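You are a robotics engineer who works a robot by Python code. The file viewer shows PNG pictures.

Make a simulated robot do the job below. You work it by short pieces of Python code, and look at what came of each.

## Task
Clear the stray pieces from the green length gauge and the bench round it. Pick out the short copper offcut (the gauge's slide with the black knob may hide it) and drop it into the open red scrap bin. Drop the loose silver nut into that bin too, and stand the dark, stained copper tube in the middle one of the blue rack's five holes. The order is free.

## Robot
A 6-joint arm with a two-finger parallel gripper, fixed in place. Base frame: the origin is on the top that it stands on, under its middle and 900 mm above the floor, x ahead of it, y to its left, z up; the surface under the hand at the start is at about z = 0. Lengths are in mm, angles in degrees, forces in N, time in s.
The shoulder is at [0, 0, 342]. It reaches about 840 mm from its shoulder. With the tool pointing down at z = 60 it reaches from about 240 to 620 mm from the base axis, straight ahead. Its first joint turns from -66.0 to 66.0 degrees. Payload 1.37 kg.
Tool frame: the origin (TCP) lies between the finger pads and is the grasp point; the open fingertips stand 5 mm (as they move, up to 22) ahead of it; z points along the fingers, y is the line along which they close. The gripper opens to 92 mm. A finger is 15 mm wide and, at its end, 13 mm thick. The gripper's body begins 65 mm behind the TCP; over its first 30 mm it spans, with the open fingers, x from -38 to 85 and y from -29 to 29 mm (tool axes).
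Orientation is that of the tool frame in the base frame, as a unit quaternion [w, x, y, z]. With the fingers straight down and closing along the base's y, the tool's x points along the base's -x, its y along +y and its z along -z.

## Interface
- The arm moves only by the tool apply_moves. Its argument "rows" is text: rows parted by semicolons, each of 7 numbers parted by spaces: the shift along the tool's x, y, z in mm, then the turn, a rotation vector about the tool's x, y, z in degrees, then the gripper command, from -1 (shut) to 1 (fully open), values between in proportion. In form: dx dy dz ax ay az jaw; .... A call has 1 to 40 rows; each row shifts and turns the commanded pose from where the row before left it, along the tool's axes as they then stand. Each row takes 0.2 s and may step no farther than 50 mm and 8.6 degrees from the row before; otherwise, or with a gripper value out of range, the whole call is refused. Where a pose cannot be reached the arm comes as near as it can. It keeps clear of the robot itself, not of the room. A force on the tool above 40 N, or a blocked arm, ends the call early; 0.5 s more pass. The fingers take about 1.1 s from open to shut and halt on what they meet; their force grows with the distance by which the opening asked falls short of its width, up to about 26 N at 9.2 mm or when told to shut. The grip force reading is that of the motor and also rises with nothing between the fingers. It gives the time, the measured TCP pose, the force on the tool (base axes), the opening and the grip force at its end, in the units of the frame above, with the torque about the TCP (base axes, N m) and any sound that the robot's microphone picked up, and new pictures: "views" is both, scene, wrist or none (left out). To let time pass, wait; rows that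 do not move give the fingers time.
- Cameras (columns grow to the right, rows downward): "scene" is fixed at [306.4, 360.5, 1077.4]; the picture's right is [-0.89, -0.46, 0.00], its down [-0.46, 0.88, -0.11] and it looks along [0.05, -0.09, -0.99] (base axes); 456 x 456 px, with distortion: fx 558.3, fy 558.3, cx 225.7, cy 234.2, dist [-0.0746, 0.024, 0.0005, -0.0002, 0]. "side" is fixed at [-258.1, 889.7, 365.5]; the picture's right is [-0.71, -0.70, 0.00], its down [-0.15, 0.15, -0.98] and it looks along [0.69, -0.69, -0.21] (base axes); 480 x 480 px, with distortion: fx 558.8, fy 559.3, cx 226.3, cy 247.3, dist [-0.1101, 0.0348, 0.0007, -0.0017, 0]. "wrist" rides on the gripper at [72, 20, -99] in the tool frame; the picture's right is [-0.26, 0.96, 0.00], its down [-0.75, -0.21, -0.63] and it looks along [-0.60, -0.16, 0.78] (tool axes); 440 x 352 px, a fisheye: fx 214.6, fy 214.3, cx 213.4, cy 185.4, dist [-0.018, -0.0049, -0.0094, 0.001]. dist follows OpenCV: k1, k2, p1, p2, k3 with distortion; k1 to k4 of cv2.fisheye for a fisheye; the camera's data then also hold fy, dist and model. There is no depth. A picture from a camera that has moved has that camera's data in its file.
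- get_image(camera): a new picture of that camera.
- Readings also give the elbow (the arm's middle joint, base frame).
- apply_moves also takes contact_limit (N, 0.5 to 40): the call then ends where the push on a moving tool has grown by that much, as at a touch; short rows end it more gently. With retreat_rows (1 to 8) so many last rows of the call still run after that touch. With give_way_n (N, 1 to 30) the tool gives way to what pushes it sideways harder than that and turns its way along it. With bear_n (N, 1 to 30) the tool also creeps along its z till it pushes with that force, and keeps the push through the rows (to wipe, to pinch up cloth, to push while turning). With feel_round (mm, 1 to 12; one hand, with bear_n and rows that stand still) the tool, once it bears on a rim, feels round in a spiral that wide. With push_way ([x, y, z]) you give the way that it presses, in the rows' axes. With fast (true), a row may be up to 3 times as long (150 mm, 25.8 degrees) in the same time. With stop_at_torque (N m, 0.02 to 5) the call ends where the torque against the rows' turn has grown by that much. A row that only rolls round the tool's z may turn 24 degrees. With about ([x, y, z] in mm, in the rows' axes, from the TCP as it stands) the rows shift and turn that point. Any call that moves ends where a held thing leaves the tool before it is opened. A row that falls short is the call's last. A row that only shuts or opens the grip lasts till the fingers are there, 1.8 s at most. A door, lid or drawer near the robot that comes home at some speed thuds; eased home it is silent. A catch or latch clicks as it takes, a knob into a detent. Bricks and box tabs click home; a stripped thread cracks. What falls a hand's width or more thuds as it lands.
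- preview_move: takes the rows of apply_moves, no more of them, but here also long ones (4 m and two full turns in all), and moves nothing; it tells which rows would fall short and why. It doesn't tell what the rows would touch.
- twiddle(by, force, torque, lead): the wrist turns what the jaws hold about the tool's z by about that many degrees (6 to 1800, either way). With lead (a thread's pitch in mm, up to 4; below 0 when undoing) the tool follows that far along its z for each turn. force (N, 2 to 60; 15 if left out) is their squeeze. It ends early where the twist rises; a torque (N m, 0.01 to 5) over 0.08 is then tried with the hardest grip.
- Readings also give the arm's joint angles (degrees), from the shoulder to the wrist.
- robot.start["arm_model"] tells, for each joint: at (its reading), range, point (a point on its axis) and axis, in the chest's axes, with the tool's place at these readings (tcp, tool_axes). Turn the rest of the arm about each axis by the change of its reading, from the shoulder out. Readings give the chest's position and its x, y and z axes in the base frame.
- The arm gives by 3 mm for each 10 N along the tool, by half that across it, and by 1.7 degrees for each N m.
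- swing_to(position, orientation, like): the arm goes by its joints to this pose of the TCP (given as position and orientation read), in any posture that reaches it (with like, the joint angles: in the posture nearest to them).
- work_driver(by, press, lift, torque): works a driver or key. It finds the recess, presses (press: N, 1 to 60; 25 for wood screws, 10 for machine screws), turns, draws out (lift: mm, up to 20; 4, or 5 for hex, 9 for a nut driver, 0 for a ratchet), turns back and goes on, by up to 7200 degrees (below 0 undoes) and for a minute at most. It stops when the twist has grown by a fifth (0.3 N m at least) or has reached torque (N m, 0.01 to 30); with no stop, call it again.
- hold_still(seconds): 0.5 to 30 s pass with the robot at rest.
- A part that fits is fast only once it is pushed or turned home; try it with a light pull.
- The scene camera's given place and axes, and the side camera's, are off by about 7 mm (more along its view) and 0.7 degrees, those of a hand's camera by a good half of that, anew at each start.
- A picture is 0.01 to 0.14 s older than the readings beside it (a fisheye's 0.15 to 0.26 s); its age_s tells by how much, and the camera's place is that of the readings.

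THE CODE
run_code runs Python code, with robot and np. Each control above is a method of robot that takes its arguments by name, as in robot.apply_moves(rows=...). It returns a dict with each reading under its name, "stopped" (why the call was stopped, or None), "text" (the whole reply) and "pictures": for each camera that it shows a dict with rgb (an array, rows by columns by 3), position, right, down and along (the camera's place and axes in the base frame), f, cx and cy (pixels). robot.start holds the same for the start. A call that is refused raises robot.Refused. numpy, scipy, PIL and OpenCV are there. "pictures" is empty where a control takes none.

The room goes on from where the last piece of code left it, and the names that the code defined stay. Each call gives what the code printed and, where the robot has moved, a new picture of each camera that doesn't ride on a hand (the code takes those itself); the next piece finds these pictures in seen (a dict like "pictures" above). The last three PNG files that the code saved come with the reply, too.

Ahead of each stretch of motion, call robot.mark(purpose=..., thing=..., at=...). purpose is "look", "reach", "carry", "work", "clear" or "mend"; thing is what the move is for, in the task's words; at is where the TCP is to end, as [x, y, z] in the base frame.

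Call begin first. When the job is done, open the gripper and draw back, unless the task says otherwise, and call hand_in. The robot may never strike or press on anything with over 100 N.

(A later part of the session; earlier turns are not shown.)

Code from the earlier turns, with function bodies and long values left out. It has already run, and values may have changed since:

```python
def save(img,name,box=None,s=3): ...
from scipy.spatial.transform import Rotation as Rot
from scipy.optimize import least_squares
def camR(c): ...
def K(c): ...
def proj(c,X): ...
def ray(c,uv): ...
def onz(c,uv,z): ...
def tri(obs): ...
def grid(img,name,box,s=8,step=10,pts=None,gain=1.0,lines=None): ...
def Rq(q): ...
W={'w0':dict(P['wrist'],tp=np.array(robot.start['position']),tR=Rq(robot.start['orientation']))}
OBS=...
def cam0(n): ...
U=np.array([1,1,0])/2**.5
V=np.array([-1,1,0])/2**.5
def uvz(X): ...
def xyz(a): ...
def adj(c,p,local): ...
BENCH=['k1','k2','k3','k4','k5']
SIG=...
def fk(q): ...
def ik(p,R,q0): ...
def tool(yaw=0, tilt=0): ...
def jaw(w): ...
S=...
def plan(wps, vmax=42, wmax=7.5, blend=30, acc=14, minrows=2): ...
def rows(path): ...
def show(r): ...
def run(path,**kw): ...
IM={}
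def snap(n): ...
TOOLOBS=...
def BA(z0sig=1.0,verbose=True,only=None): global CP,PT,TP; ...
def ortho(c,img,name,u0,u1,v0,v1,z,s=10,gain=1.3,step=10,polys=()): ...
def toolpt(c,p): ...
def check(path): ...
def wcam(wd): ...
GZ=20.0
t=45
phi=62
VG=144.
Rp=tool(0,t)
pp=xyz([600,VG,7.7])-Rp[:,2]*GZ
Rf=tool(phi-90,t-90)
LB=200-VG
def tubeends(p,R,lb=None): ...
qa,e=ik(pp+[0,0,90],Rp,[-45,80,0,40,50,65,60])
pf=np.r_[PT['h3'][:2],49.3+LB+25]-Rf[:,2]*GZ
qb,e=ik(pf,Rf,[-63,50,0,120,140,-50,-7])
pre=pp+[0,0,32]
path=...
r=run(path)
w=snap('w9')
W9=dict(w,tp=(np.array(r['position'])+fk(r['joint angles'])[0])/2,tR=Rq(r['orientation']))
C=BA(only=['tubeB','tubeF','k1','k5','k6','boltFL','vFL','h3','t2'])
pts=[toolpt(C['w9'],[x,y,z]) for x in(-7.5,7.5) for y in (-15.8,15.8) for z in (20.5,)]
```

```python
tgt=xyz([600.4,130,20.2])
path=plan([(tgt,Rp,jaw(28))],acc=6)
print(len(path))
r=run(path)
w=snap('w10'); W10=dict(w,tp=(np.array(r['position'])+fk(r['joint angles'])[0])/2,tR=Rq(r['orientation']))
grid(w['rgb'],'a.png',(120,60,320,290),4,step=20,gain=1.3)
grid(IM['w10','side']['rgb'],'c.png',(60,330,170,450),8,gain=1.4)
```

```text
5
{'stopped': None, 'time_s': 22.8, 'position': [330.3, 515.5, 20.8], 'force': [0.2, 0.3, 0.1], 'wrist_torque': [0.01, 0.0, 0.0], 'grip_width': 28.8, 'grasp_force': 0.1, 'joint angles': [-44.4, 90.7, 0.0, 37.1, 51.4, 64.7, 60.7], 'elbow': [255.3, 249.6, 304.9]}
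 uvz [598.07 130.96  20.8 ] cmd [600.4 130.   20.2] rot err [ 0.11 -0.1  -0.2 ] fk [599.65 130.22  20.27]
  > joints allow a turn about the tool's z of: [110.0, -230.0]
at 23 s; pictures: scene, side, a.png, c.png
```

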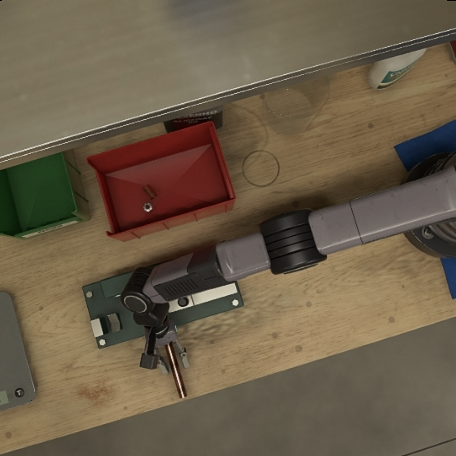

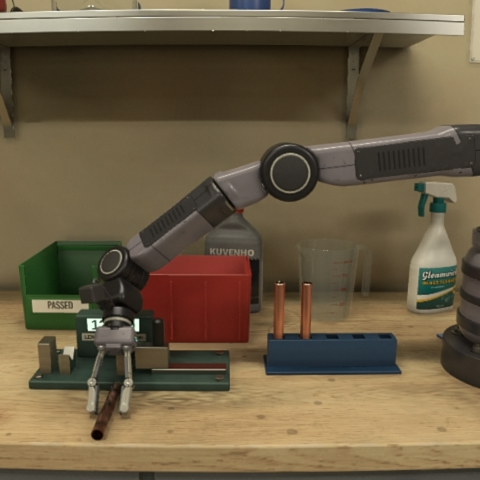

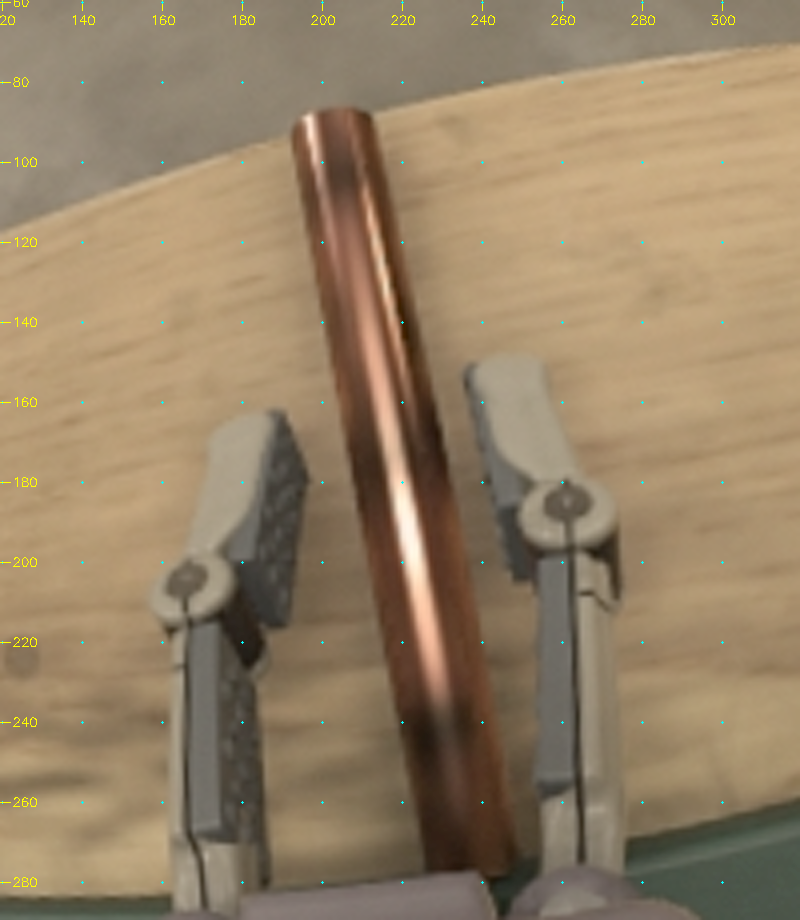

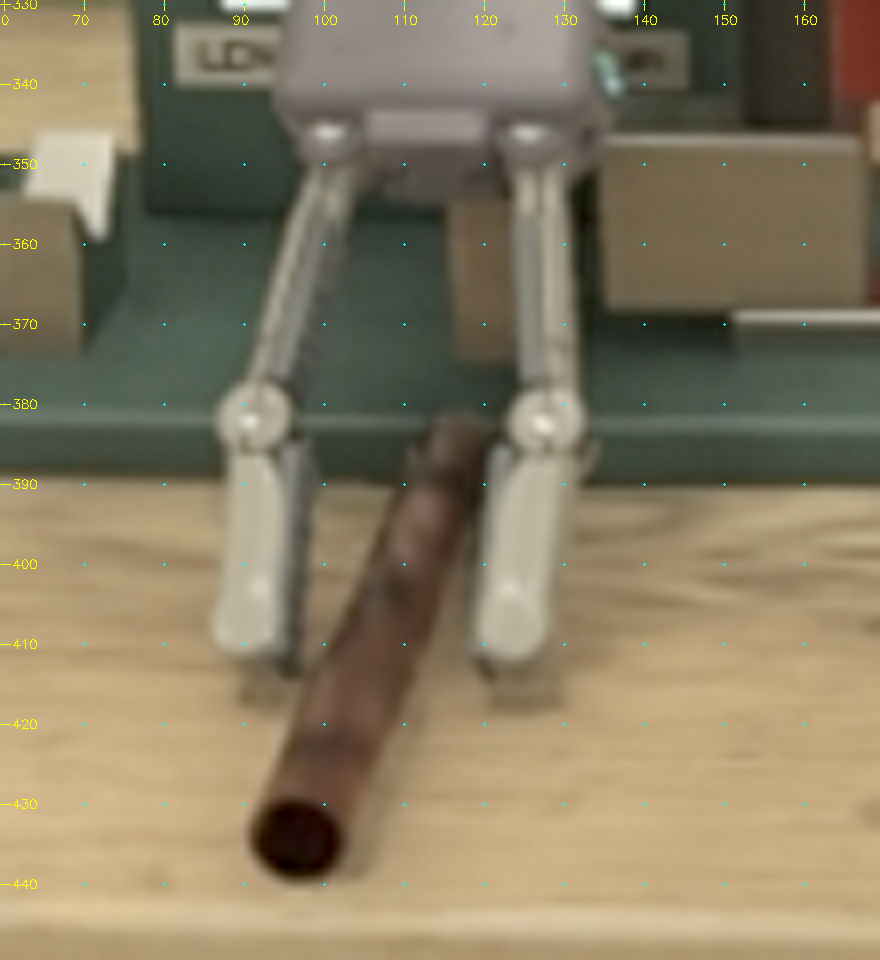

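```python
p=S['p']+xyz([0.5,0,-0.5])
r=run([(p,Rp,jaw(19)),(p,Rp,-1)])
w=snap('w11'); W11=dict(w,tp=(np.array(r['position'])+fk(r['joint angles'])[0])/2,tR=Rq(r['orientation']))
grid(w['rgb'],'a.png',(120,60,320,290),4,step=20,gain=1.3)
grid(IM['w11','side']['rgb'],'c.png',(60,330,170,450),8,gain=1.4)
```

```text
{'stopped': None, 'time_s': 24.1, 'position': [331.5, 516.9, 21.1], 'force': [-0.9, 1.1, 0.4], 'wrist_torque': [0.01, 0.0, -0.01], 'grip_width': 16.0, 'grasp_force': 26.1, 'joint angles': [-44.4, 91.0, 0.0, 36.5, 51.2, 65.0, 61.1], 'elbow': [255.9, 248.2, 305.8]}
 uvz [599.91 131.1   21.1 ] cmd [600.9 130.   19.7] rot err [ 0.11 -0.1  -0.2 ] fk [599.76 130.17  19.62]
  > joints allow a turn about the tool's z of: [110.0, -230.0]
at 24 s; pictures: scene, side, a.png, c.png
```

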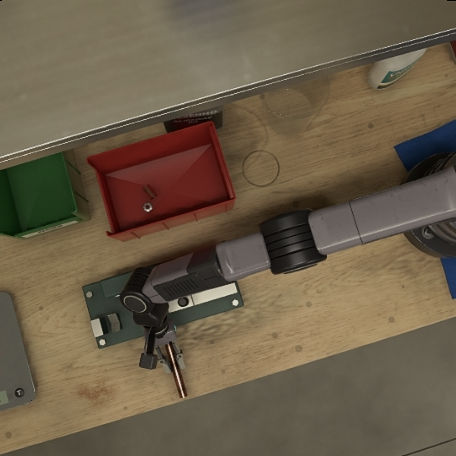

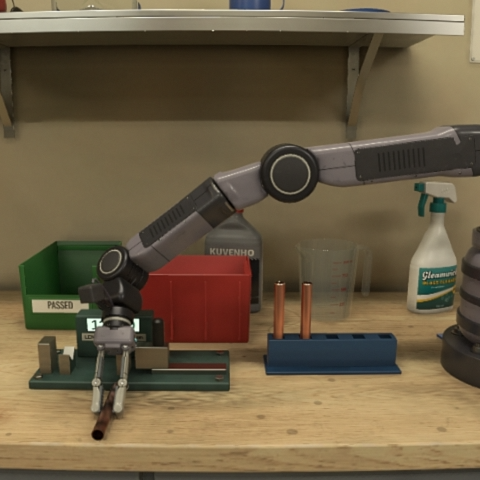

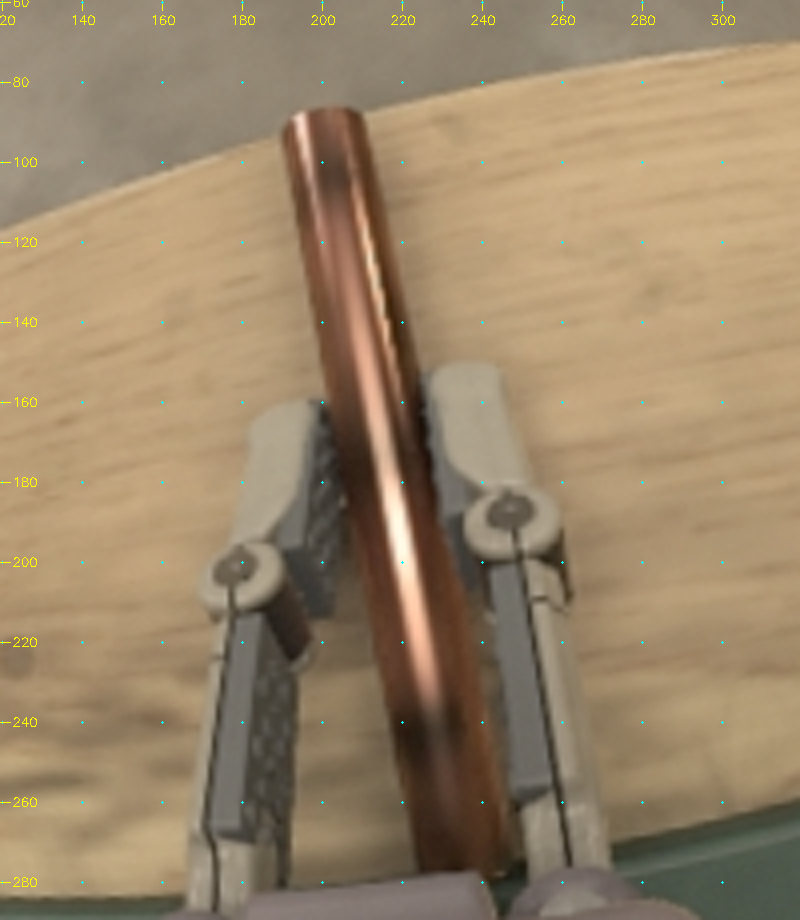

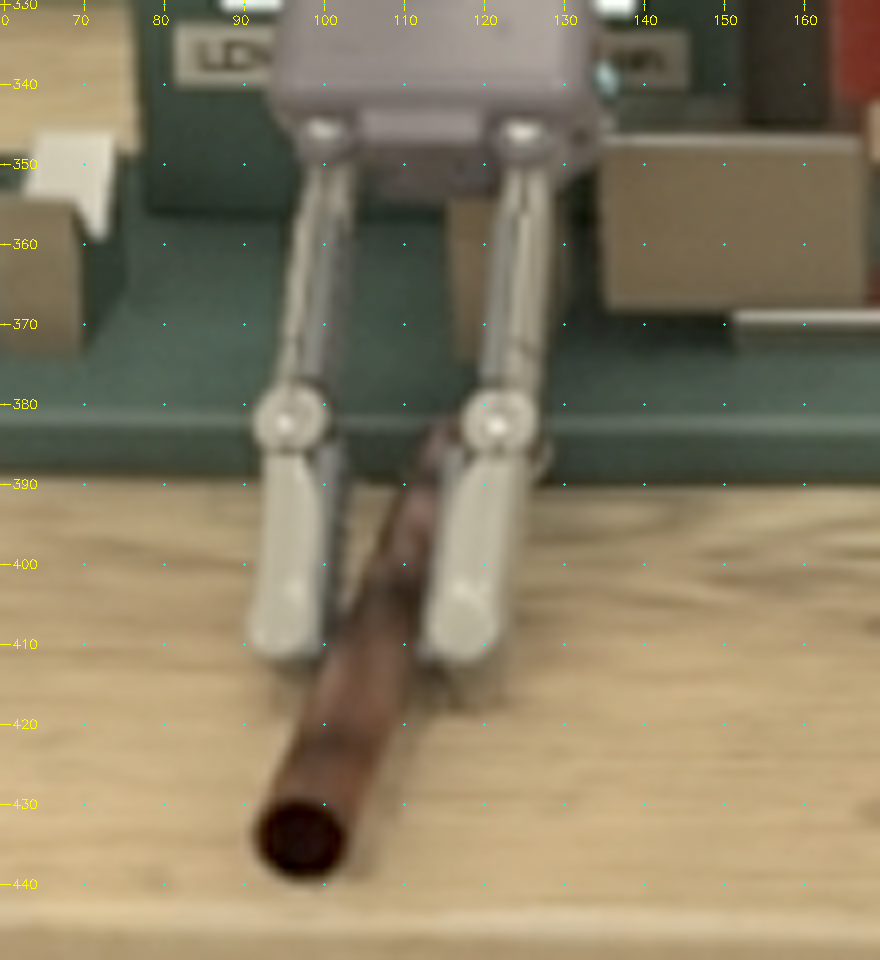

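```python
GZ=17.5; LB=57.1
H=np.r_[PT['h3'][:2],49.3]
def orth(R): return Rot.from_matrix(R).as_matrix()
pa=S['p']+xyz([0,4,60]); qa,e=ik(pa,Rp,S['q'])
pf=H+[0,0,LB+30]-Rf[:,2]*GZ; qb,e=ik(pf,Rf,[-63,50,0,120,140,-50,-7])
wa,wb=fk(qa)[2][5],fk(qb)[2][5]
def wrist_ik(wp,q):
    def f(x):
        qq=q.copy();qq[[0,1,3]]=x;return fk(qq)[2][5]-wp
    s=least_squares(f,q[[0,1,3]]);qq=q.copy();qq[[0,1,3]]=s.x;return qq
c1=wa+xyz([-20,40,130]); c2=wb+xyz([15,4,95])
wps=[(pa,Rp,-1)];Q=[]
for s in np.linspace(0,1,41)[1:]:
    wp=(1-s)**3*wa+3*(1-s)**2*s*c1+3*(1-s)*s*s*c2+s**3*wb
    q=wrist_ik(wp,qa+(qb-qa)*s);Q.append(q); p,R,_=fk(q); wps.append((p,orth(R),-1))
pend=pf-[0,0,20]
wps.append((pend,Rf,-1))
path=plan(wps,vmax=36,wmax=6.5,blend=8,acc=8)
OB={'knob':((545.5,28.5),9,95),'t1':((364,-21),8,137),'t2':((322,-21),8,137)}
def clear(X):
    a=uvz(X);d={}
    for k,(c,rad,h) in OB.items(): d[k]=np.hypot(max(np.hypot(*(a[:2]-c))-rad,0),max(a[2]-h,0))
    for k,(lo,hi) in {'rack':((177,-36,0),(384,-5,50)),'gauge':((445,-50,0),(730,46,57)),'disp':((560,-50,0),(680,-17,85)),'bench':((0,-400,-9),(900,203,14))}.items():
        d[k]=np.linalg.norm(np.maximum(np.maximum(np.array(lo)-a,a-hi),0))
    k=min(d,key=d.get);return round(d[k]),k
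for p,R,j in path:
    a,b=tubeends(p,R)
    print(uvz(p).round(0),uvz(a).round(0),uvz(b).round(0),'tube',min(clear(a+(b-a)*s) for s in np.linspace(0,1,14)),'hand',min(clear(p+R@[0,y,z]) for y in(-18,18) for z in range(-100,21,10)),'cam',clear(p+R@[72,20,-99]),'az',np.degrees(np.arctan2(*(p-R[:,2]*194)[1::-1])).round(1))
print(len(path),robot.preview_move(rows=rows(path+[(pend-[0,0,54],Rf,-1)]))['text'])
```

```text
[601. 130.  24.] [601. 200.  12.] [601.  69.  12.] tube (0, 'bench') hand (0, 'bench') cam (110, 'gauge') az 44.3
[601. 131.  37.] [601. 201.  24.] [601.  70.  24.] tube (10, 'bench') hand (8, 'bench') cam (120, 'gauge') az 44.4
[601. 132.  57.] [601. 202.  44.] [601.  71.  44.] tube (25, 'gauge') hand (28, 'bench') cam (133, 'knob') az 44.6
[604. 135.  84.] [605. 205.  71.] [604.  74.  71.] tube (31, 'gauge') hand (55, 'bench') cam (153, 'knob') az 44.8
[620. 142. 105.] [626. 211.  93.] [617.  81.  92.] tube (49, 'gauge') hand (75, 'bench') cam (174, 'knob') az 45.4
[632. 146. 126.] [644. 215. 115.] [625.  85. 113.] tube (68, 'gauge') hand (95, 'bench') cam (193, 'knob') az 46.2
[639. 147. 145.] [657. 214. 133.] [628.  87. 133.] tube (86, 'gauge') hand (113, 'bench') cam (209, 'knob') az 47.1
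[640. 145. 161.] [665. 210. 147.] [624.  85. 151.] tube (101, 'gauge') hand (127, 'bench') cam (222, 'knob') az 48.2
[634. 140. 172.] [665. 201. 156.] [614.  81. 165.] tube (104, 'knob') hand (137, 'bench') cam (230, 'knob') az 49.4
[623. 131. 178.] [659. 189. 158.] [598.  74. 175.] tube (100, 'knob') hand (139, 'knob') cam (233, 'knob') az 50.6
[607. 121. 180.] [646. 174. 155.] [578.  65. 182.] tube (95, 'knob') hand (127, 'knob') cam (233, 'knob') az 51.9
[586. 110. 179.] [629. 157. 149.] [554.  56. 186.] tube (93, 'knob') hand (109, 'knob') cam (228, 'knob') az 53.2
[563.  98. 176.] [607. 140. 140.] [528.  47. 188.] tube (88, 'knob') hand (91, 'knob') cam (222, 'knob') az 54.4
[538.  86. 171.] [582. 123. 130.] [502.  38. 190.] tube (78, 'knob') hand (77, 'knob') cam (214, 'knob') az 55.6
[512.  74. 167.] [554. 106. 120.] [475.  29. 191.] tube (66, 'knob') hand (68, 'knob') cam (206, 'knob') az 56.8
[486.  62. 162.] [525.  89. 110.] [449.  21. 192.] tube (56, 'knob') hand (66, 'knob') cam (199, 'knob') az 57.9
[459.  51. 157.] [496.  72. 101.] [424.  13. 193.] tube (51, 'gauge') hand (75, 'gauge') cam (192, 'knob') az 58.8
[433.  40. 153.] [465.  56.  93.] [400.   7. 195.] tube (37, 'gauge') hand (75, 'gauge') cam (187, 'knob') az 59.7
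[407.  30. 150.] [435.  41.  87.] [377.   0. 196.] tube (31, 'gauge') hand (51, 't1') cam (179, 't1') az 60.5
[382.  21. 148.] [404.  27.  82.] [355.  -5. 199.] tube (27, 't1') hand (32, 't1') cam (162, 't1') az 61.2
[358.  12. 147.] [374.  14.  79.] [335. -10. 201.] tube (17, 't1') hand (10, 't1') cam (146, 't1') az 61.8
[335.   4. 147.] [345.   2.  77.] [317. -14. 204.] tube (10, 't2') hand (9, 't1') cam (132, 't1') az 62.2
[313.  -2. 147.] [317.  -9.  77.] [300. -18. 207.] tube (5, 't2') hand (0, 't2') cam (119, 't1') az 62.5
[297.  -7. 148.] [296. -16.  78.] [288. -20. 209.] tube (19, 't2') hand (6, 't2') cam (111, 't1') az 62.6
[286. -10. 146.] [281. -20.  76.] [280. -21. 207.] tube (26, 'rack') hand (15, 't2') cam (105, 't1') az 62.7
[286. -10. 133.] [280. -21.  64.] [280. -21. 195.] tube (14, 'rack') hand (12, 't2') cam (102, 't1') az 62.7
[286. -10. 129.] [280. -21.  59.] [280. -21. 190.] tube (9, 'rack') hand (11, 't2') cam (101, 't1') az 62.7
27 every row is in reach
at 24 s; pictures: scene, side
```

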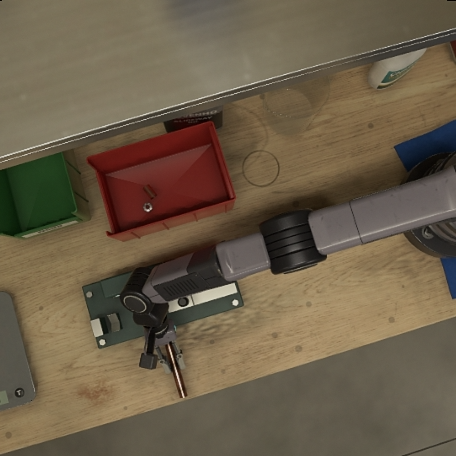

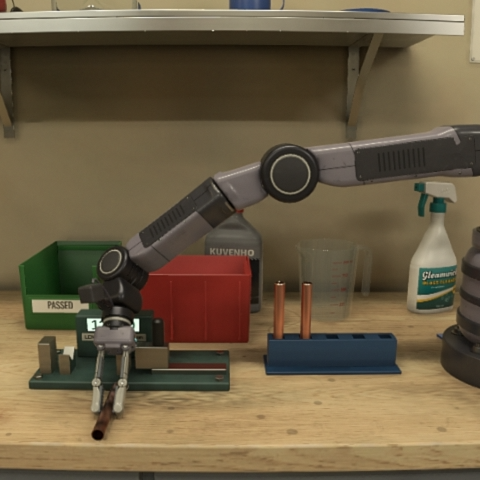

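```python
pend=H+[0,0,LB+10]-Rf[:,2]*GZ
wend=pend-Rf[:,2]*194
Rm=Rot.from_rotvec(U*np.radians(14)).as_matrix()@Rf
pm=wend+xyz([6,0,52])+Rm[:,2]*194
qb,e=ik(pm,Rm,[-63,50,0,120,140,-50,-7]); print(qb,uvz(tubeends(pm,Rm)[0]))
wb=fk(qb)[2][5]
c1=wa+xyz([-20,40,115]); c2=wb+xyz([25,8,70])
wps=[(pa,Rp,-1)];Q=[]
for s in np.linspace(0,1,41)[1:]:
    wp=(1-s)**3*wa+3*(1-s)**2*s*c1+3*(1-s)*s*s*c2+s**3*wb
    q=wrist_ik(wp,qa+(qb-qa)*s);Q.append(q); p,R,_=fk(q); wps.append((p,orth(R),-1))
wps+=[(pend+[0,0,14],Rf,-1),(pend,Rf,-1)]
path=plan(wps,vmax=36,wmax=6.5,blend=14,acc=7)
for p,R,j in path:
    a,b=tubeends(p,R)
    print(uvz(p).round(0),uvz(a).round(0),uvz(b).round(0),'tube',min(clear(a+(b-a)*s) for s in np.linspace(0,1,14)),'hand',min(clear(p+R@[0,y,z]) for y in(-18,18) for z in range(-100,21,10)),'cam',clear(p+R@[72,20,-99]),'az',np.degrees(np.arctan2(*(p-R[:,2]*194)[1::-1])).round(1))
print(len(path),robot.preview_move(rows=rows(path+[(pend-[0,0,54],Rf,-1)]))['text'])
```

```text
[-62.5   43.27   0.   121.22 154.33 -46.61 -24.22] [285.72  33.28  85.49]
[601. 130.  24.] [601. 200.  11.] [601.  69.  11.] tube (0, 'bench') hand (0, 'bench') cam (109, 'gauge') az 44.3
[601. 131.  35.] [601. 200.  23.] [601.  69.  23.] tube (9, 'bench') hand (7, 'bench') cam (119, 'gauge') az 44.4
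[601. 132.  53.] [601. 202.  41.] [601.  71.  41.] tube (25, 'gauge') hand (25, 'bench') cam (131, 'knob') az 44.5
[602. 135.  78.] [603. 204.  66.] [602.  73.  65.] tube (28, 'gauge') hand (50, 'bench') cam (149, 'knob') az 44.7
[616. 142.  99.] [621. 211.  88.] [614.  81.  86.] tube (45, 'gauge') hand (70, 'bench') cam (168, 'knob') az 45.3
[630. 148. 121.] [640. 217. 111.] [625.  87. 107.] tube (65, 'gauge') hand (90, 'bench') cam (188, 'knob') az 46.0
[639. 152. 141.] [656. 220. 132.] [631.  91. 127.] tube (84, 'gauge') hand (109, 'bench') cam (206, 'knob') az 47.0
[643. 152. 159.] [666. 218. 149.] [630.  92. 147.] tube (101, 'gauge') hand (126, 'bench') cam (221, 'knob') az 48.0
[640. 148. 173.] [669. 211. 160.] [623.  88. 163.] tube (112, 'knob') hand (139, 'bench') cam (232, 'knob') az 49.3
[631. 140. 182.] [665. 200. 165.] [608.  82. 175.] tube (109, 'knob') hand (146, 'bench') cam (238, 'knob') az 50.6
[615. 131. 186.] [654. 186. 164.] [588.  74. 184.] tube (104, 'knob') hand (140, 'knob') cam (239, 'knob') az 52.0
[595. 120. 186.] [636. 170. 158.] [564.  65. 190.] tube (100, 'knob') hand (124, 'knob') cam (237, 'knob') az 53.4
[571. 109. 183.] [613. 154. 150.] [538.  56. 194.] tube (98, 'knob') hand (105, 'knob') cam (233, 'knob') az 54.7
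[544.  97. 180.] [587. 137. 140.] [510.  48. 196.] tube (91, 'knob') hand (91, 'knob') cam (227, 'knob') az 56.0
[516.  86. 175.] [557. 122. 129.] [481.  40. 198.] tube (82, 'knob') hand (81, 'knob') cam (220, 'knob') az 57.2
[487.  76. 170.] [525. 106. 119.] [453.  32. 200.] tube (74, 'knob') hand (77, 'knob') cam (213, 'knob') az 58.3
[458.  66. 166.] [492.  92. 110.] [426.  26. 201.] tube (70, 'gauge') hand (85, 'knob') cam (208, 'knob') az 59.3
[429.  58. 162.] [459.  79. 101.] [400.  20. 202.] tube (55, 'gauge') hand (86, 'gauge') cam (204, 'knob') az 60.2
[401.  50. 159.] [424.  67.  95.] [375.  15. 204.] tube (48, 'gauge') hand (67, 't1') cam (195, 't1') az 60.9
[373.  42. 157.] [390.  56.  90.] [351.  10. 206.] tube (47, 't1') hand (48, 't1') cam (180, 't1') az 61.5
[346.  36. 155.] [357.  47.  86.] [329.   7. 208.] tube (45, 't2') hand (34, 't1') cam (166, 't1') az 62.0
[321.  31. 155.] [324.  40.  85.] [308.   4. 210.] tube (37, 't2') hand (30, 't2') cam (155, 't1') az 62.2
[297.  28. 155.] [293.  34.  85.] [290.   2. 212.] tube (43, 't2') hand (27, 't2') cam (145, 't1') az 62.4
[289.  14. 151.] [284.  14.  81.] [284.  -6. 210.] tube (36, 'rack') hand (21, 't2') cam (130, 't1') az 62.6
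[287.   2. 147.] [282.  -3.  77.] [282. -14. 207.] tube (27, 'rack') hand (16, 't2') cam (117, 't1') az 62.7
[286.  -6. 143.] [280. -16.  73.] [280. -19. 204.] tube (23, 'rack') hand (14, 't2') cam (107, 't1') az 62.7
[286. -10. 133.] [280. -21.  63.] [280. -21. 194.] tube (13, 'rack') hand (12, 't2') cam (102, 't1') az 62.7
[286. -10. 129.] [280. -21.  59.] [280. -21. 190.] tube (9, 'rack') hand (11, 't2') cam (101, 't1') az 62.7
28 every row is in reach
at 24 s; pictures: scene, side
```

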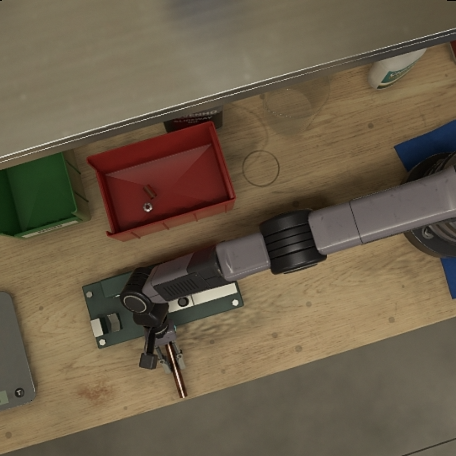

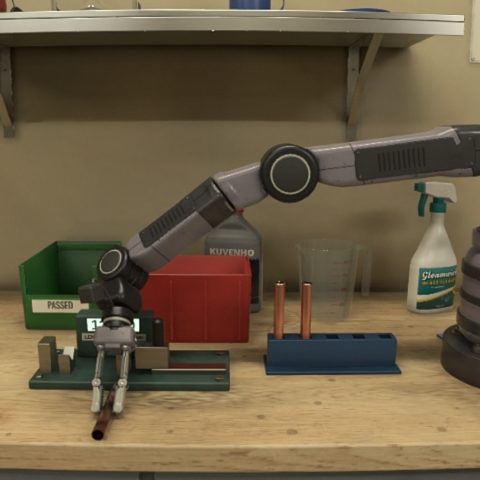

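```python
robot.mark(purpose='carry',thing='dark, stained copper tube',at=(pend-[0,0,54]).round(1).tolist())
r=run(path)
w=snap('w12'); W12=dict(w,tp=(np.array(r['position'])+fk(r['joint angles'])[0])/2,tR=Rq(r['orientation']))
grid(w['rgb'],'a.png',(0,0,440,352),3,step=20,gain=1.3)
grid(IM['w12','side']['rgb'],'b.png',(250,220,410,390),6,gain=1.4)
grid(IM['w12','scene']['rgb'],'c.png',(245,195,375,280),9,gain=1.6)
```

```text
{'stopped': None, 'time_s': 30.1, 'position': [207.1, 194.6, 129.9], 'force': [0.4, 0.6, -0.7], 'wrist_torque': [0.01, -0.02, 0.02], 'grip_width': 16.0, 'grasp_force': 25.7, 'joint angles': [-63.0, 51.5, 0.0, 121.1, 140.3, -50.6, -6.7], 'elbow': [136.4, 268.0, 540.8]}
 uvz [284.04  -8.84 129.9 ] cmd [285.53  -9.71 128.77] rot err [-0.12 -0.17 -0.13] fk [284.62  -8.99 128.  ]
  > joints allow a turn about the tool's z of: [180.0, -160.0]
at 30 s; pictures: scene, side, a.png, b.png, c.png
```

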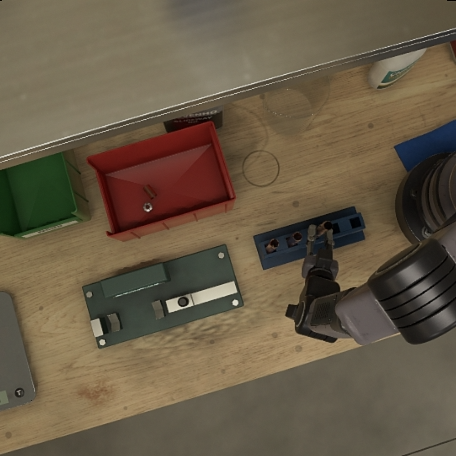

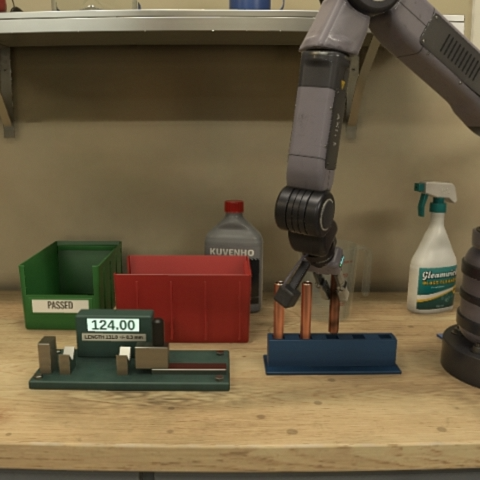

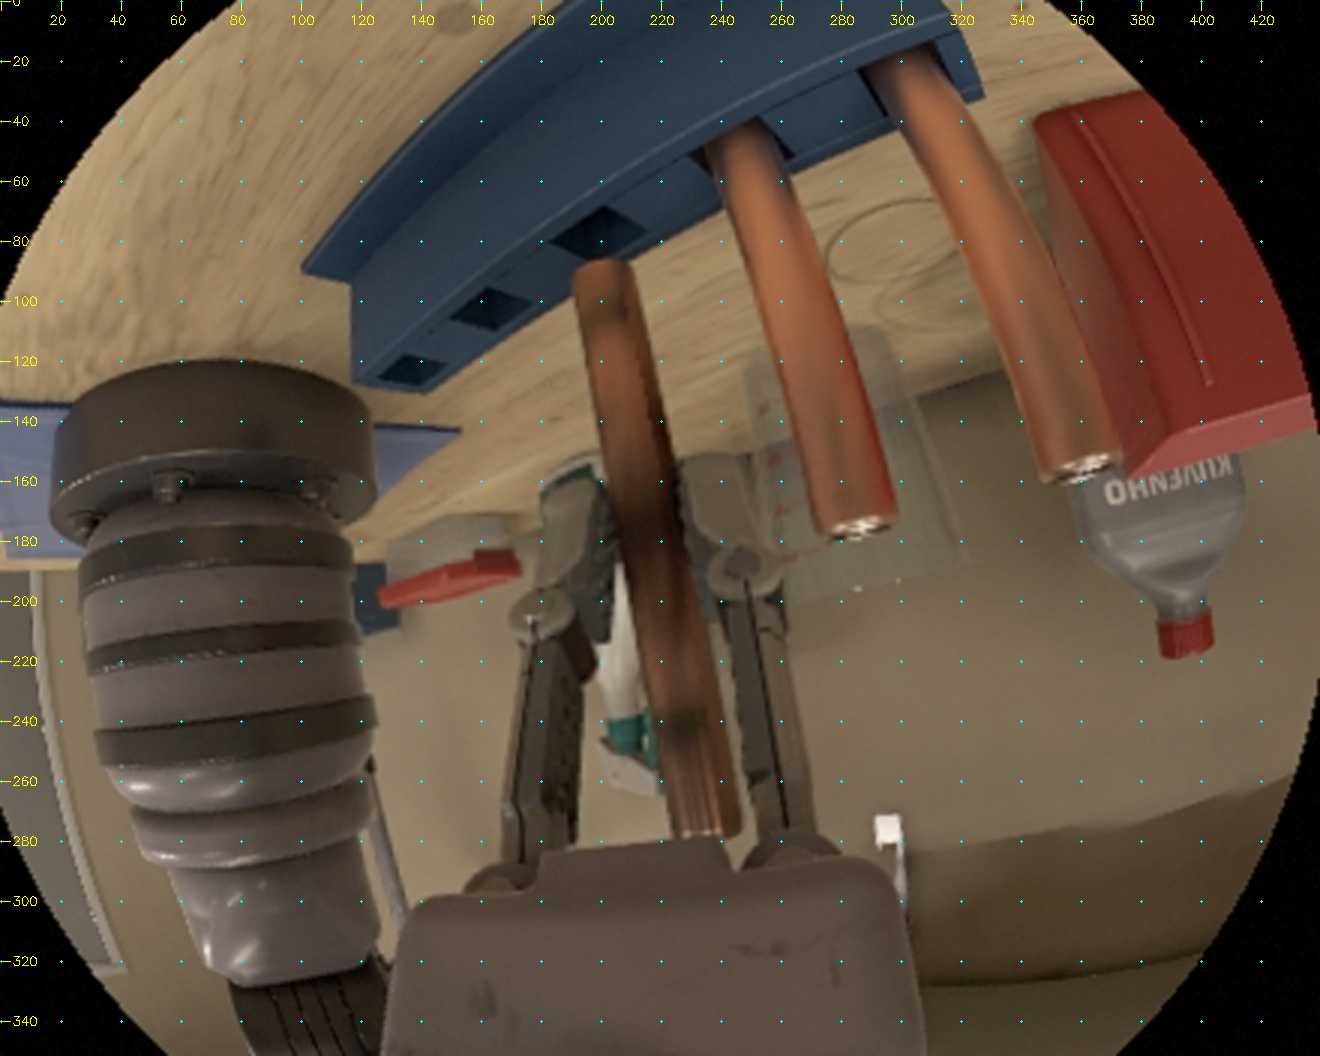

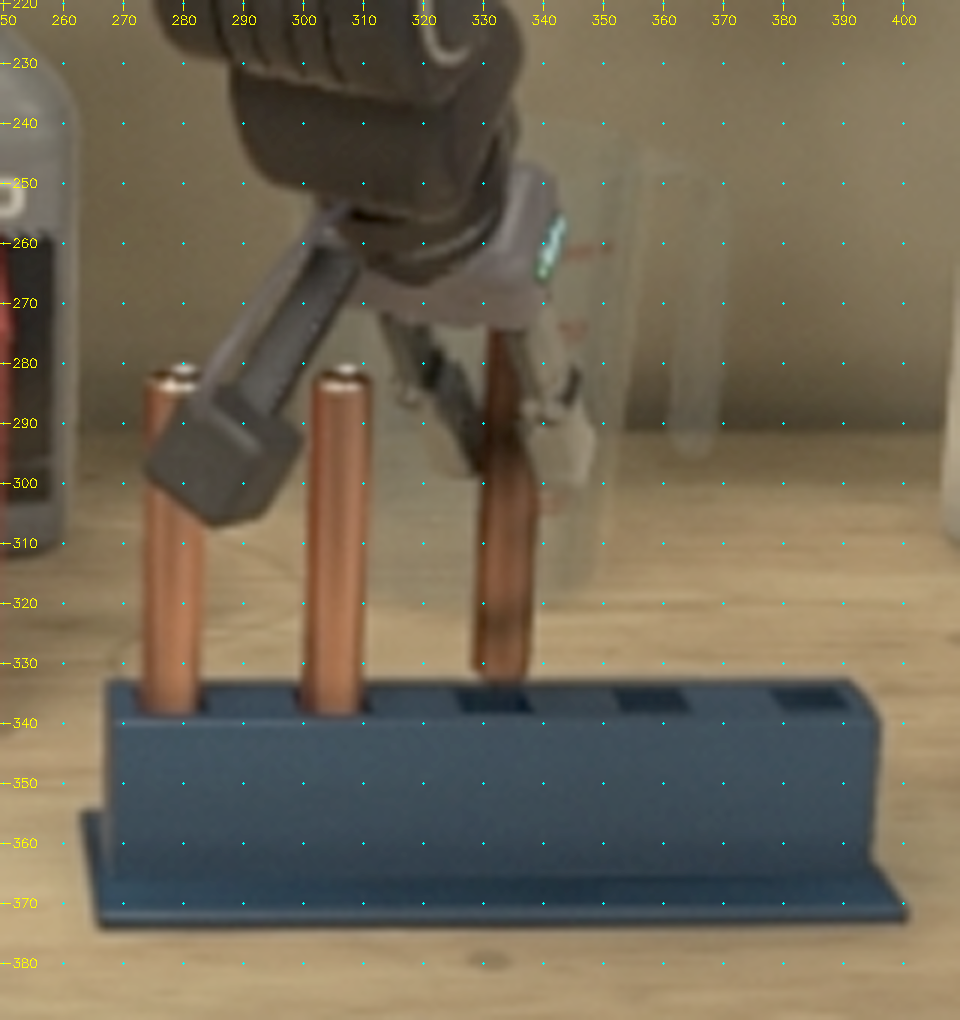

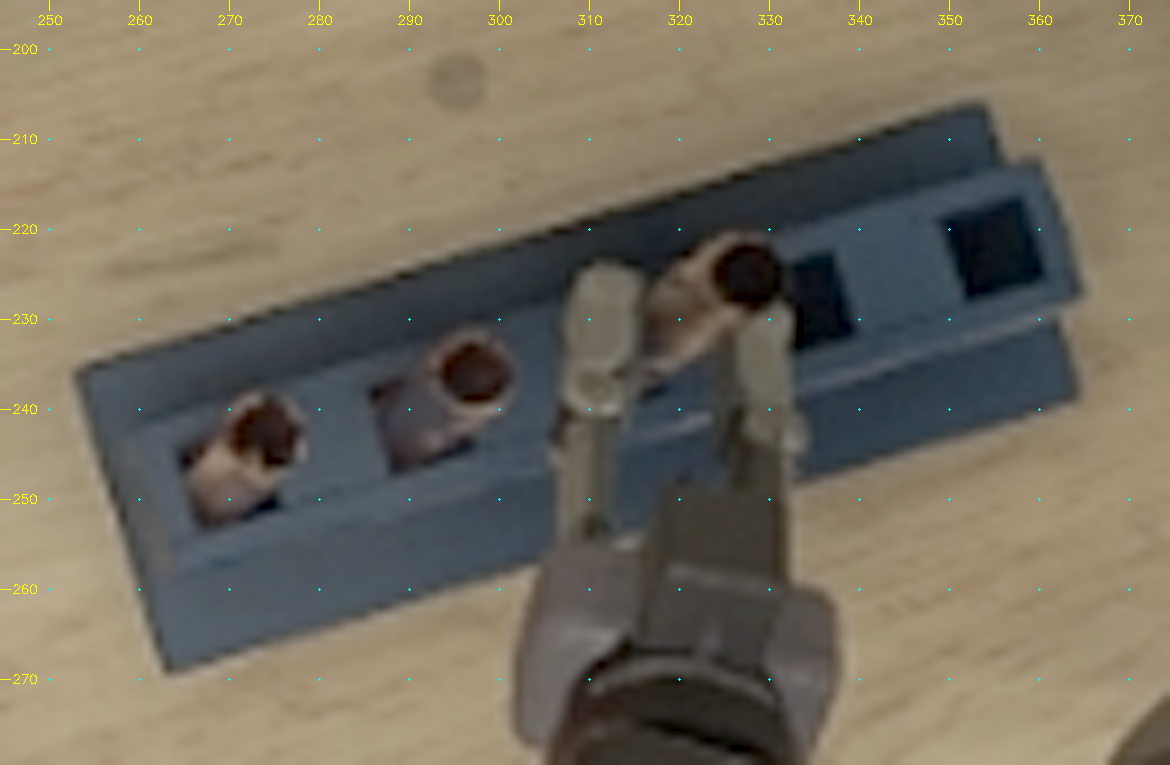

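```python
grid(w['rgb'],'a.png',(120,50,240,140),10,gain=1.8)
grid(IM['w12','side']['rgb'],'b.png',(315,310,350,345),24,step=5,gain=1.6)
grid(IM['w12','scene']['rgb'],'c.png',(305,212,340,245),24,step=5,gain=1.6)
```

```text
at 30 s; pictures: a.png, b.png, c.png
```

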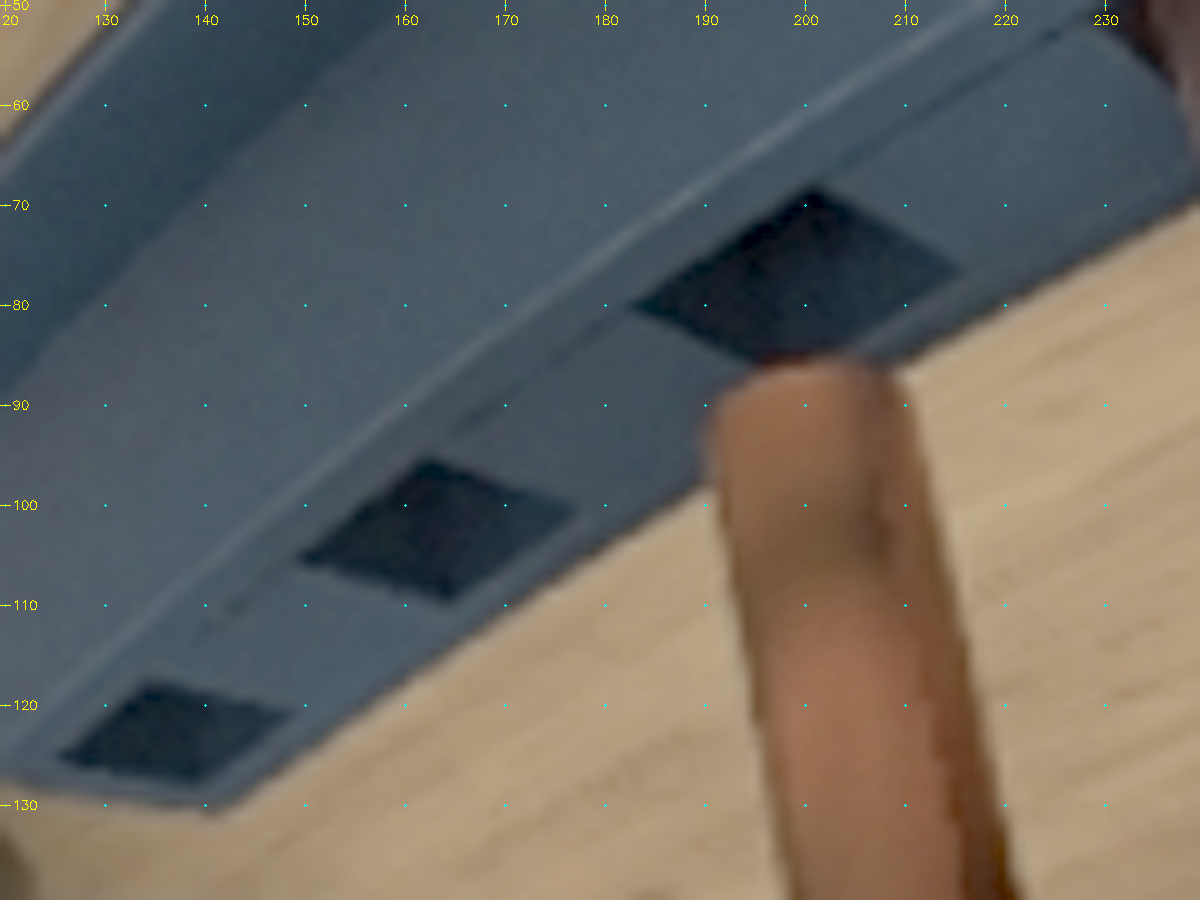

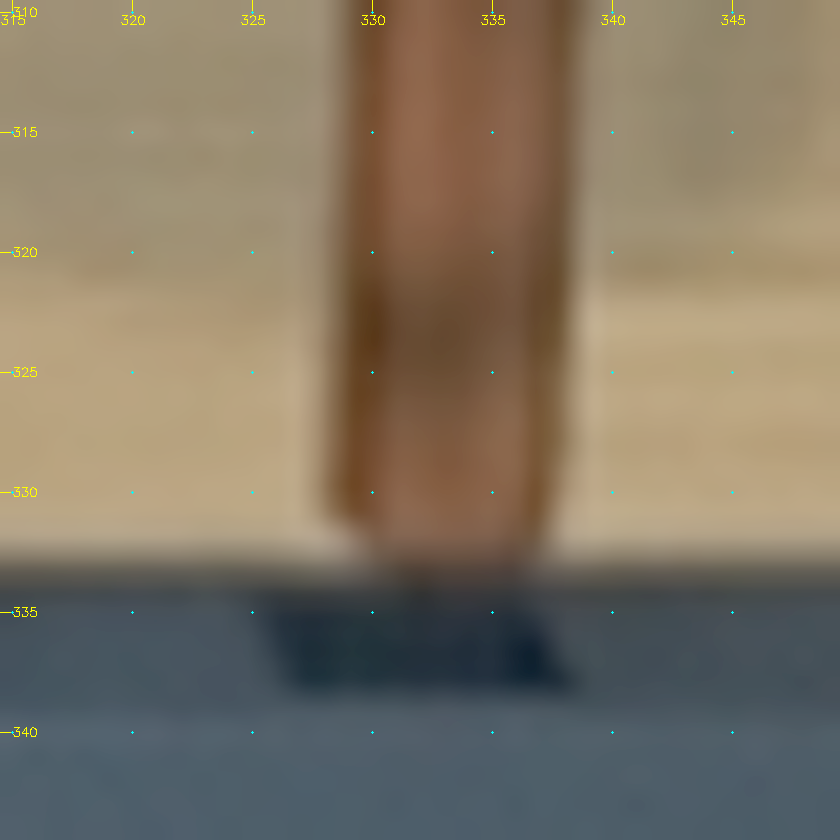

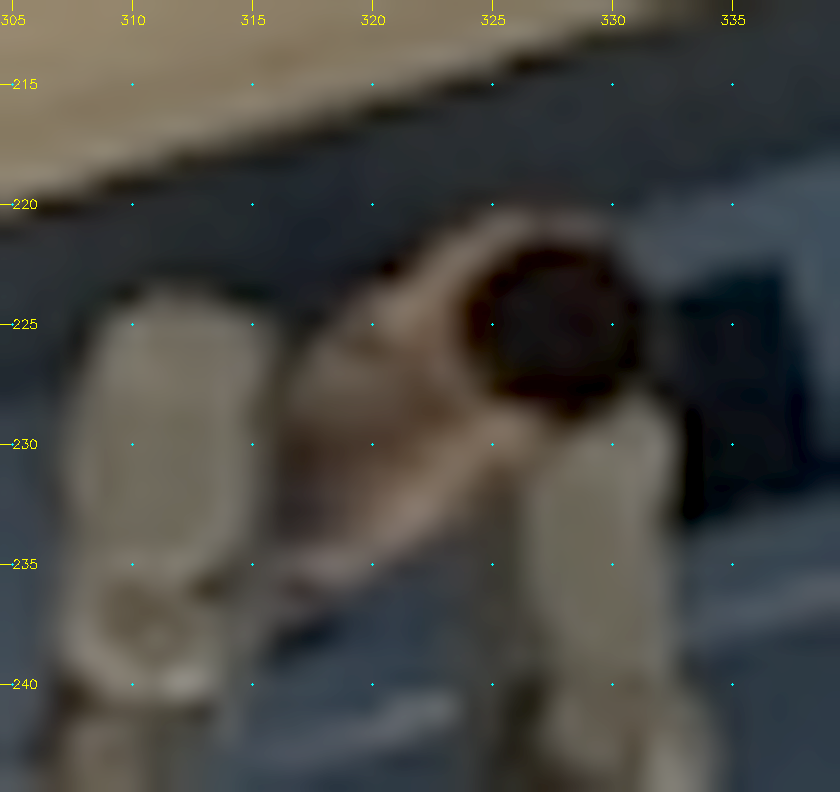

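```python
W['w12']=W12; W['w11']=W11
for k,uv in {'h3':(199.5,78.2),'h4':(163.4,102.9),'h5':(137.2,123),'t2':(285.8,175.6),'t1':(359.5,155.8),'rackFR':(100.3,89.7)}.items(): OBS[k]['w12']=uv
TOOLOBS['w11']={1:{'w11':(247.2,186.6),'side':(95.6,382.2)},-1:{'w11':(178,201),'side':(121.8,382.5)}}
OBS['k1']['w11']=(123.5,224); SIG['k1']=.8
OBS['tubeF2']={'w11':(200.3,90.3),'side':(97.2,434.3),'scene':(183.2,396.5)}
C=BA(only=['h3','h4','h5','t1','t2','tubeF2','k1'])
c=C['w12']
print('hole corners',[uvz(onz(c,uv,PT['h3'][2])) for uv in [(182.3,80),(200.8,67.6),(216,76.4)]])
# tube end in tool frame from pick
e_t=C['w11']['tR'].T@(np.r_[PT['tubeF2'][:2],7.9]-C['w11']['tp']); a_t=C['w11']['tR'].T@V
print('end in tool',e_t,'-> now',uvz(toolpt(c,e_t)),'top',uvz(toolpt(c,e_t-131*a_t)),'tool',uvz(c['tp']))
bot=toolpt(c,e_t); top=toolpt(c,e_t-131*a_t)
print('bot px',proj(c,bot),proj(C['side'],bot),'top px',proj(C['scene'],top),proj(c,top))
print('top from scene',uvz(onz(C['scene'],(327.6,225),top[2])))
print('bot from side',uvz(onz(C['side'],(332.8,331.3),bot[2])),'wrist',uvz(onz(c,(200.5,89.8),bot[2])))
d=np.abs(IM['w11','wrist']['rgb'].astype(int)*0)
grid(IM['w11','wrist']['rgb'],'a.png',(180,75,220,110),16,step=5,gain=1.3)
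grid(IM['w12','wrist']['rgb'],'b.png',(180,75,220,110),16,step=5,gain=1.3)
```

```text
cost 41.80672177913209 
 [[ 0.44  0.9  -8.45  0.15  0.14 -0.59]
 [-0.09 -2.   12.41  0.22 -0.13 -0.16]
 [-1.7  -1.18 -0.33 -0.05  0.1  -0.  ]] z0 -0.3404157418939394 
 sd [[2.88 2.93 1.97 0.16 0.16 0.11]
 [1.86 2.2  1.27 0.15 0.13 0.08]
 [0.33 0.66 0.61 0.11 0.12 0.1 ]] pins [  7.15  56.25 -36.84  30.75 -21.42  26.24 -20.06  24.83 -19.88  25.86 -20.55  17.63 -19.21] 
 [[-0.61 -0.06 -0.29 -0.18  0.07  0.04]
 [-0.4  -0.   -0.8  -0.03 -0.   -0.04]
 [ 0.31 -0.53  0.27  0.05 -0.09 -0.01]
 [-0.02  0.07  0.67  0.1  -0.   -0.01]
 [ 0.09  0.14 -0.13 -0.05 -0.    0.03]
 [ 0.42  0.16  0.59 -0.03  0.    0.01]
 [ 0.13  0.22 -0.27 -0.   -0.    0.  ]]
t1 [272.56 241.61 135.65] uv [363.57 -21.88] sd [0.6 0.6 0.7] {'scene': [0.1, 0.1], 'side': [0.1, 0.2], 'w0': [-0.2, 0.1], 'w1': [-0.3, -0.2], 'w5': [0.5, 0.5], 'w12': [0.2, -0.0]}
t2 [242.67 212.42 135.73] uv [321.79 -21.39] sd [0.6 0.7 0.7] {'scene': [-0.0, -0.1], 'side': [-0.0, 0.2], 'w0': [0.1, -0.1], 'w1': [0.3, -0.0], 'w5': [-0.1, -0.2], 'w12': [0.0, 0.3]}
h3 [212.25 182.91  48.96] uv [279.42 -20.75] sd [0.6 0.9 0.8] {'side': [-0.0, 0.0], 'w0': [0.3, 0.1], 'scene': [0.2, -0.1], 'w12': [0.0, 0.1]}
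h4 [182.47 153.57  49.  ] uv [237.61 -20.44] sd [0.6 0.9 0.8] {'side': [-0.0, -0.0], 'w0': [0.1, -0.0], 'scene': [0.2, -0.0], 'w12': [0.1, -0.1]}
h5 [152.85 124.13  48.98] uv [195.86 -20.31] sd [0.7 1.  0.8] {'side': [-0.0, -0.1], 'w0': [0.1, -0.2], 'scene': [0.1, -0.1], 'w12': [0.1, -0.1]}
k1 [285.06 448.83  -0.34] uv [518.94 115.8 ] sd [0.8 0.8 0.7] {'scene': [-0.0, -0.5], 'side': [0.4, -0.1], 'w0': [0.6, 0.2], 'w5': [-0.3, -0.4], 'w9': [0.5, 0.2], 'w11': [0.1, -0.3]}
tubeF2 [282.53 565.38   8.31] uv [599.56 200.01] sd [0.8 0.7 0.8] {'w11': [0.0, 0.1], 'side': [-0.1, -0.0], 'scene': [0.2, 0.1]}
hole corners [array([270.48, -11.35,  48.96]), array([288.81, -11.56,  48.96]), array([288.7 , -29.27,  48.96])]
end in tool [40.33  0.29 57.93] -> now [278.05 -20.65  60.11] top [277.73 -20.21 191.11] tool [283.67  -9.3  129.55]
bot px [[200.47  90.7 ]] [[332.89 329.61]] top px [[327.67 225.15]] [[235.93 276.28]]
top from scene [277.79 -20.47 191.11]
bot from side [279.56 -13.2   60.11] wrist [278.89 -19.73  60.11]
at 30 s; pictures: a.png, b.png
```

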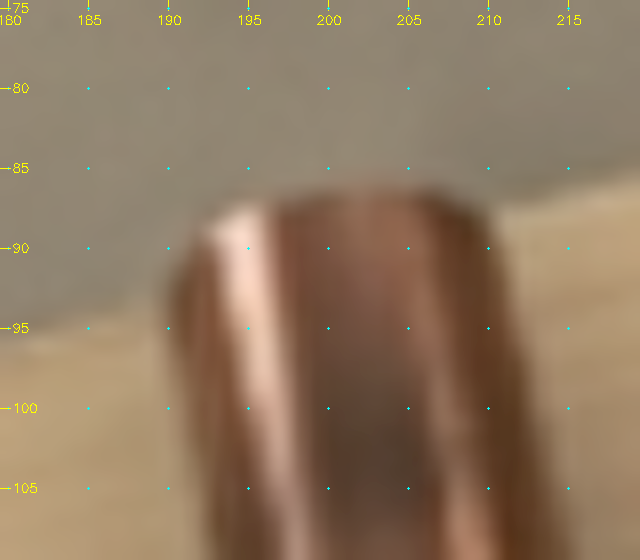

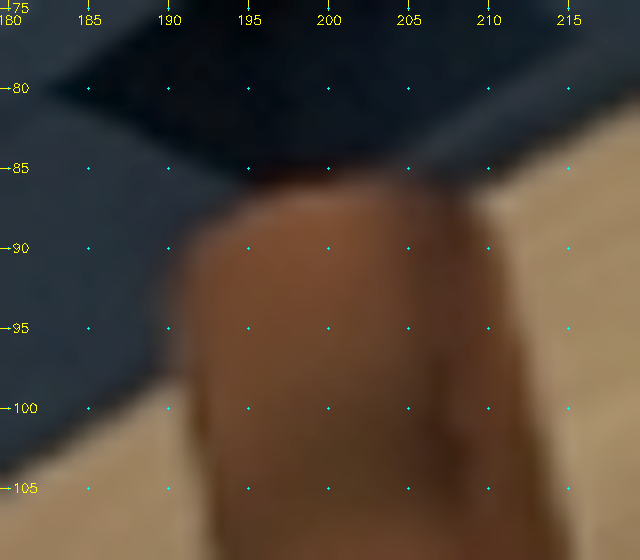

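```python
p=S['p']+xyz([1.35,-0.1,-7])
r=run([(S['p']+(p-S['p'])*.6,Rf,-1),(p,Rf,-1)])
w=snap('w13'); W13=dict(w,tp=(np.array(r['position'])+fk(r['joint angles'])[0])/2,tR=Rq(r['orientation']))
grid(w['rgb'],'a.png',(120,50,240,140),10,gain=1.8)
grid(IM['w13','side']['rgb'],'b.png',(315,310,350,345),24,step=5,gain=1.6)
grid(IM['w13','scene']['rgb'],'c.png',(305,212,340,245),24,step=5,gain=1.6)
```

```text
{'stopped': None, 'time_s': 30.8, 'position': [209.2, 197.1, 122.4], 'force': [0.5, -0.9, -0.2], 'wrist_torque': [0.01, -0.01, -0.03], 'grip_width': 16.0, 'grasp_force': 26.1, 'joint angles': [-62.8, 52.7, 0.0, 120.2, 140.0, -50.4, -6.6], 'elbow': [139.2, 269.2, 533.1]}
 uvz [287.3   -8.56 122.4 ] cmd [286.88  -9.81 121.77] rot err [-0.12 -0.17 -0.13] fk [287.39  -9.42 121.44]
  > joints allow a turn about the tool's z of: [170.0, -160.0]
at 31 s; pictures: scene, side, a.png, b.png, c.png
```

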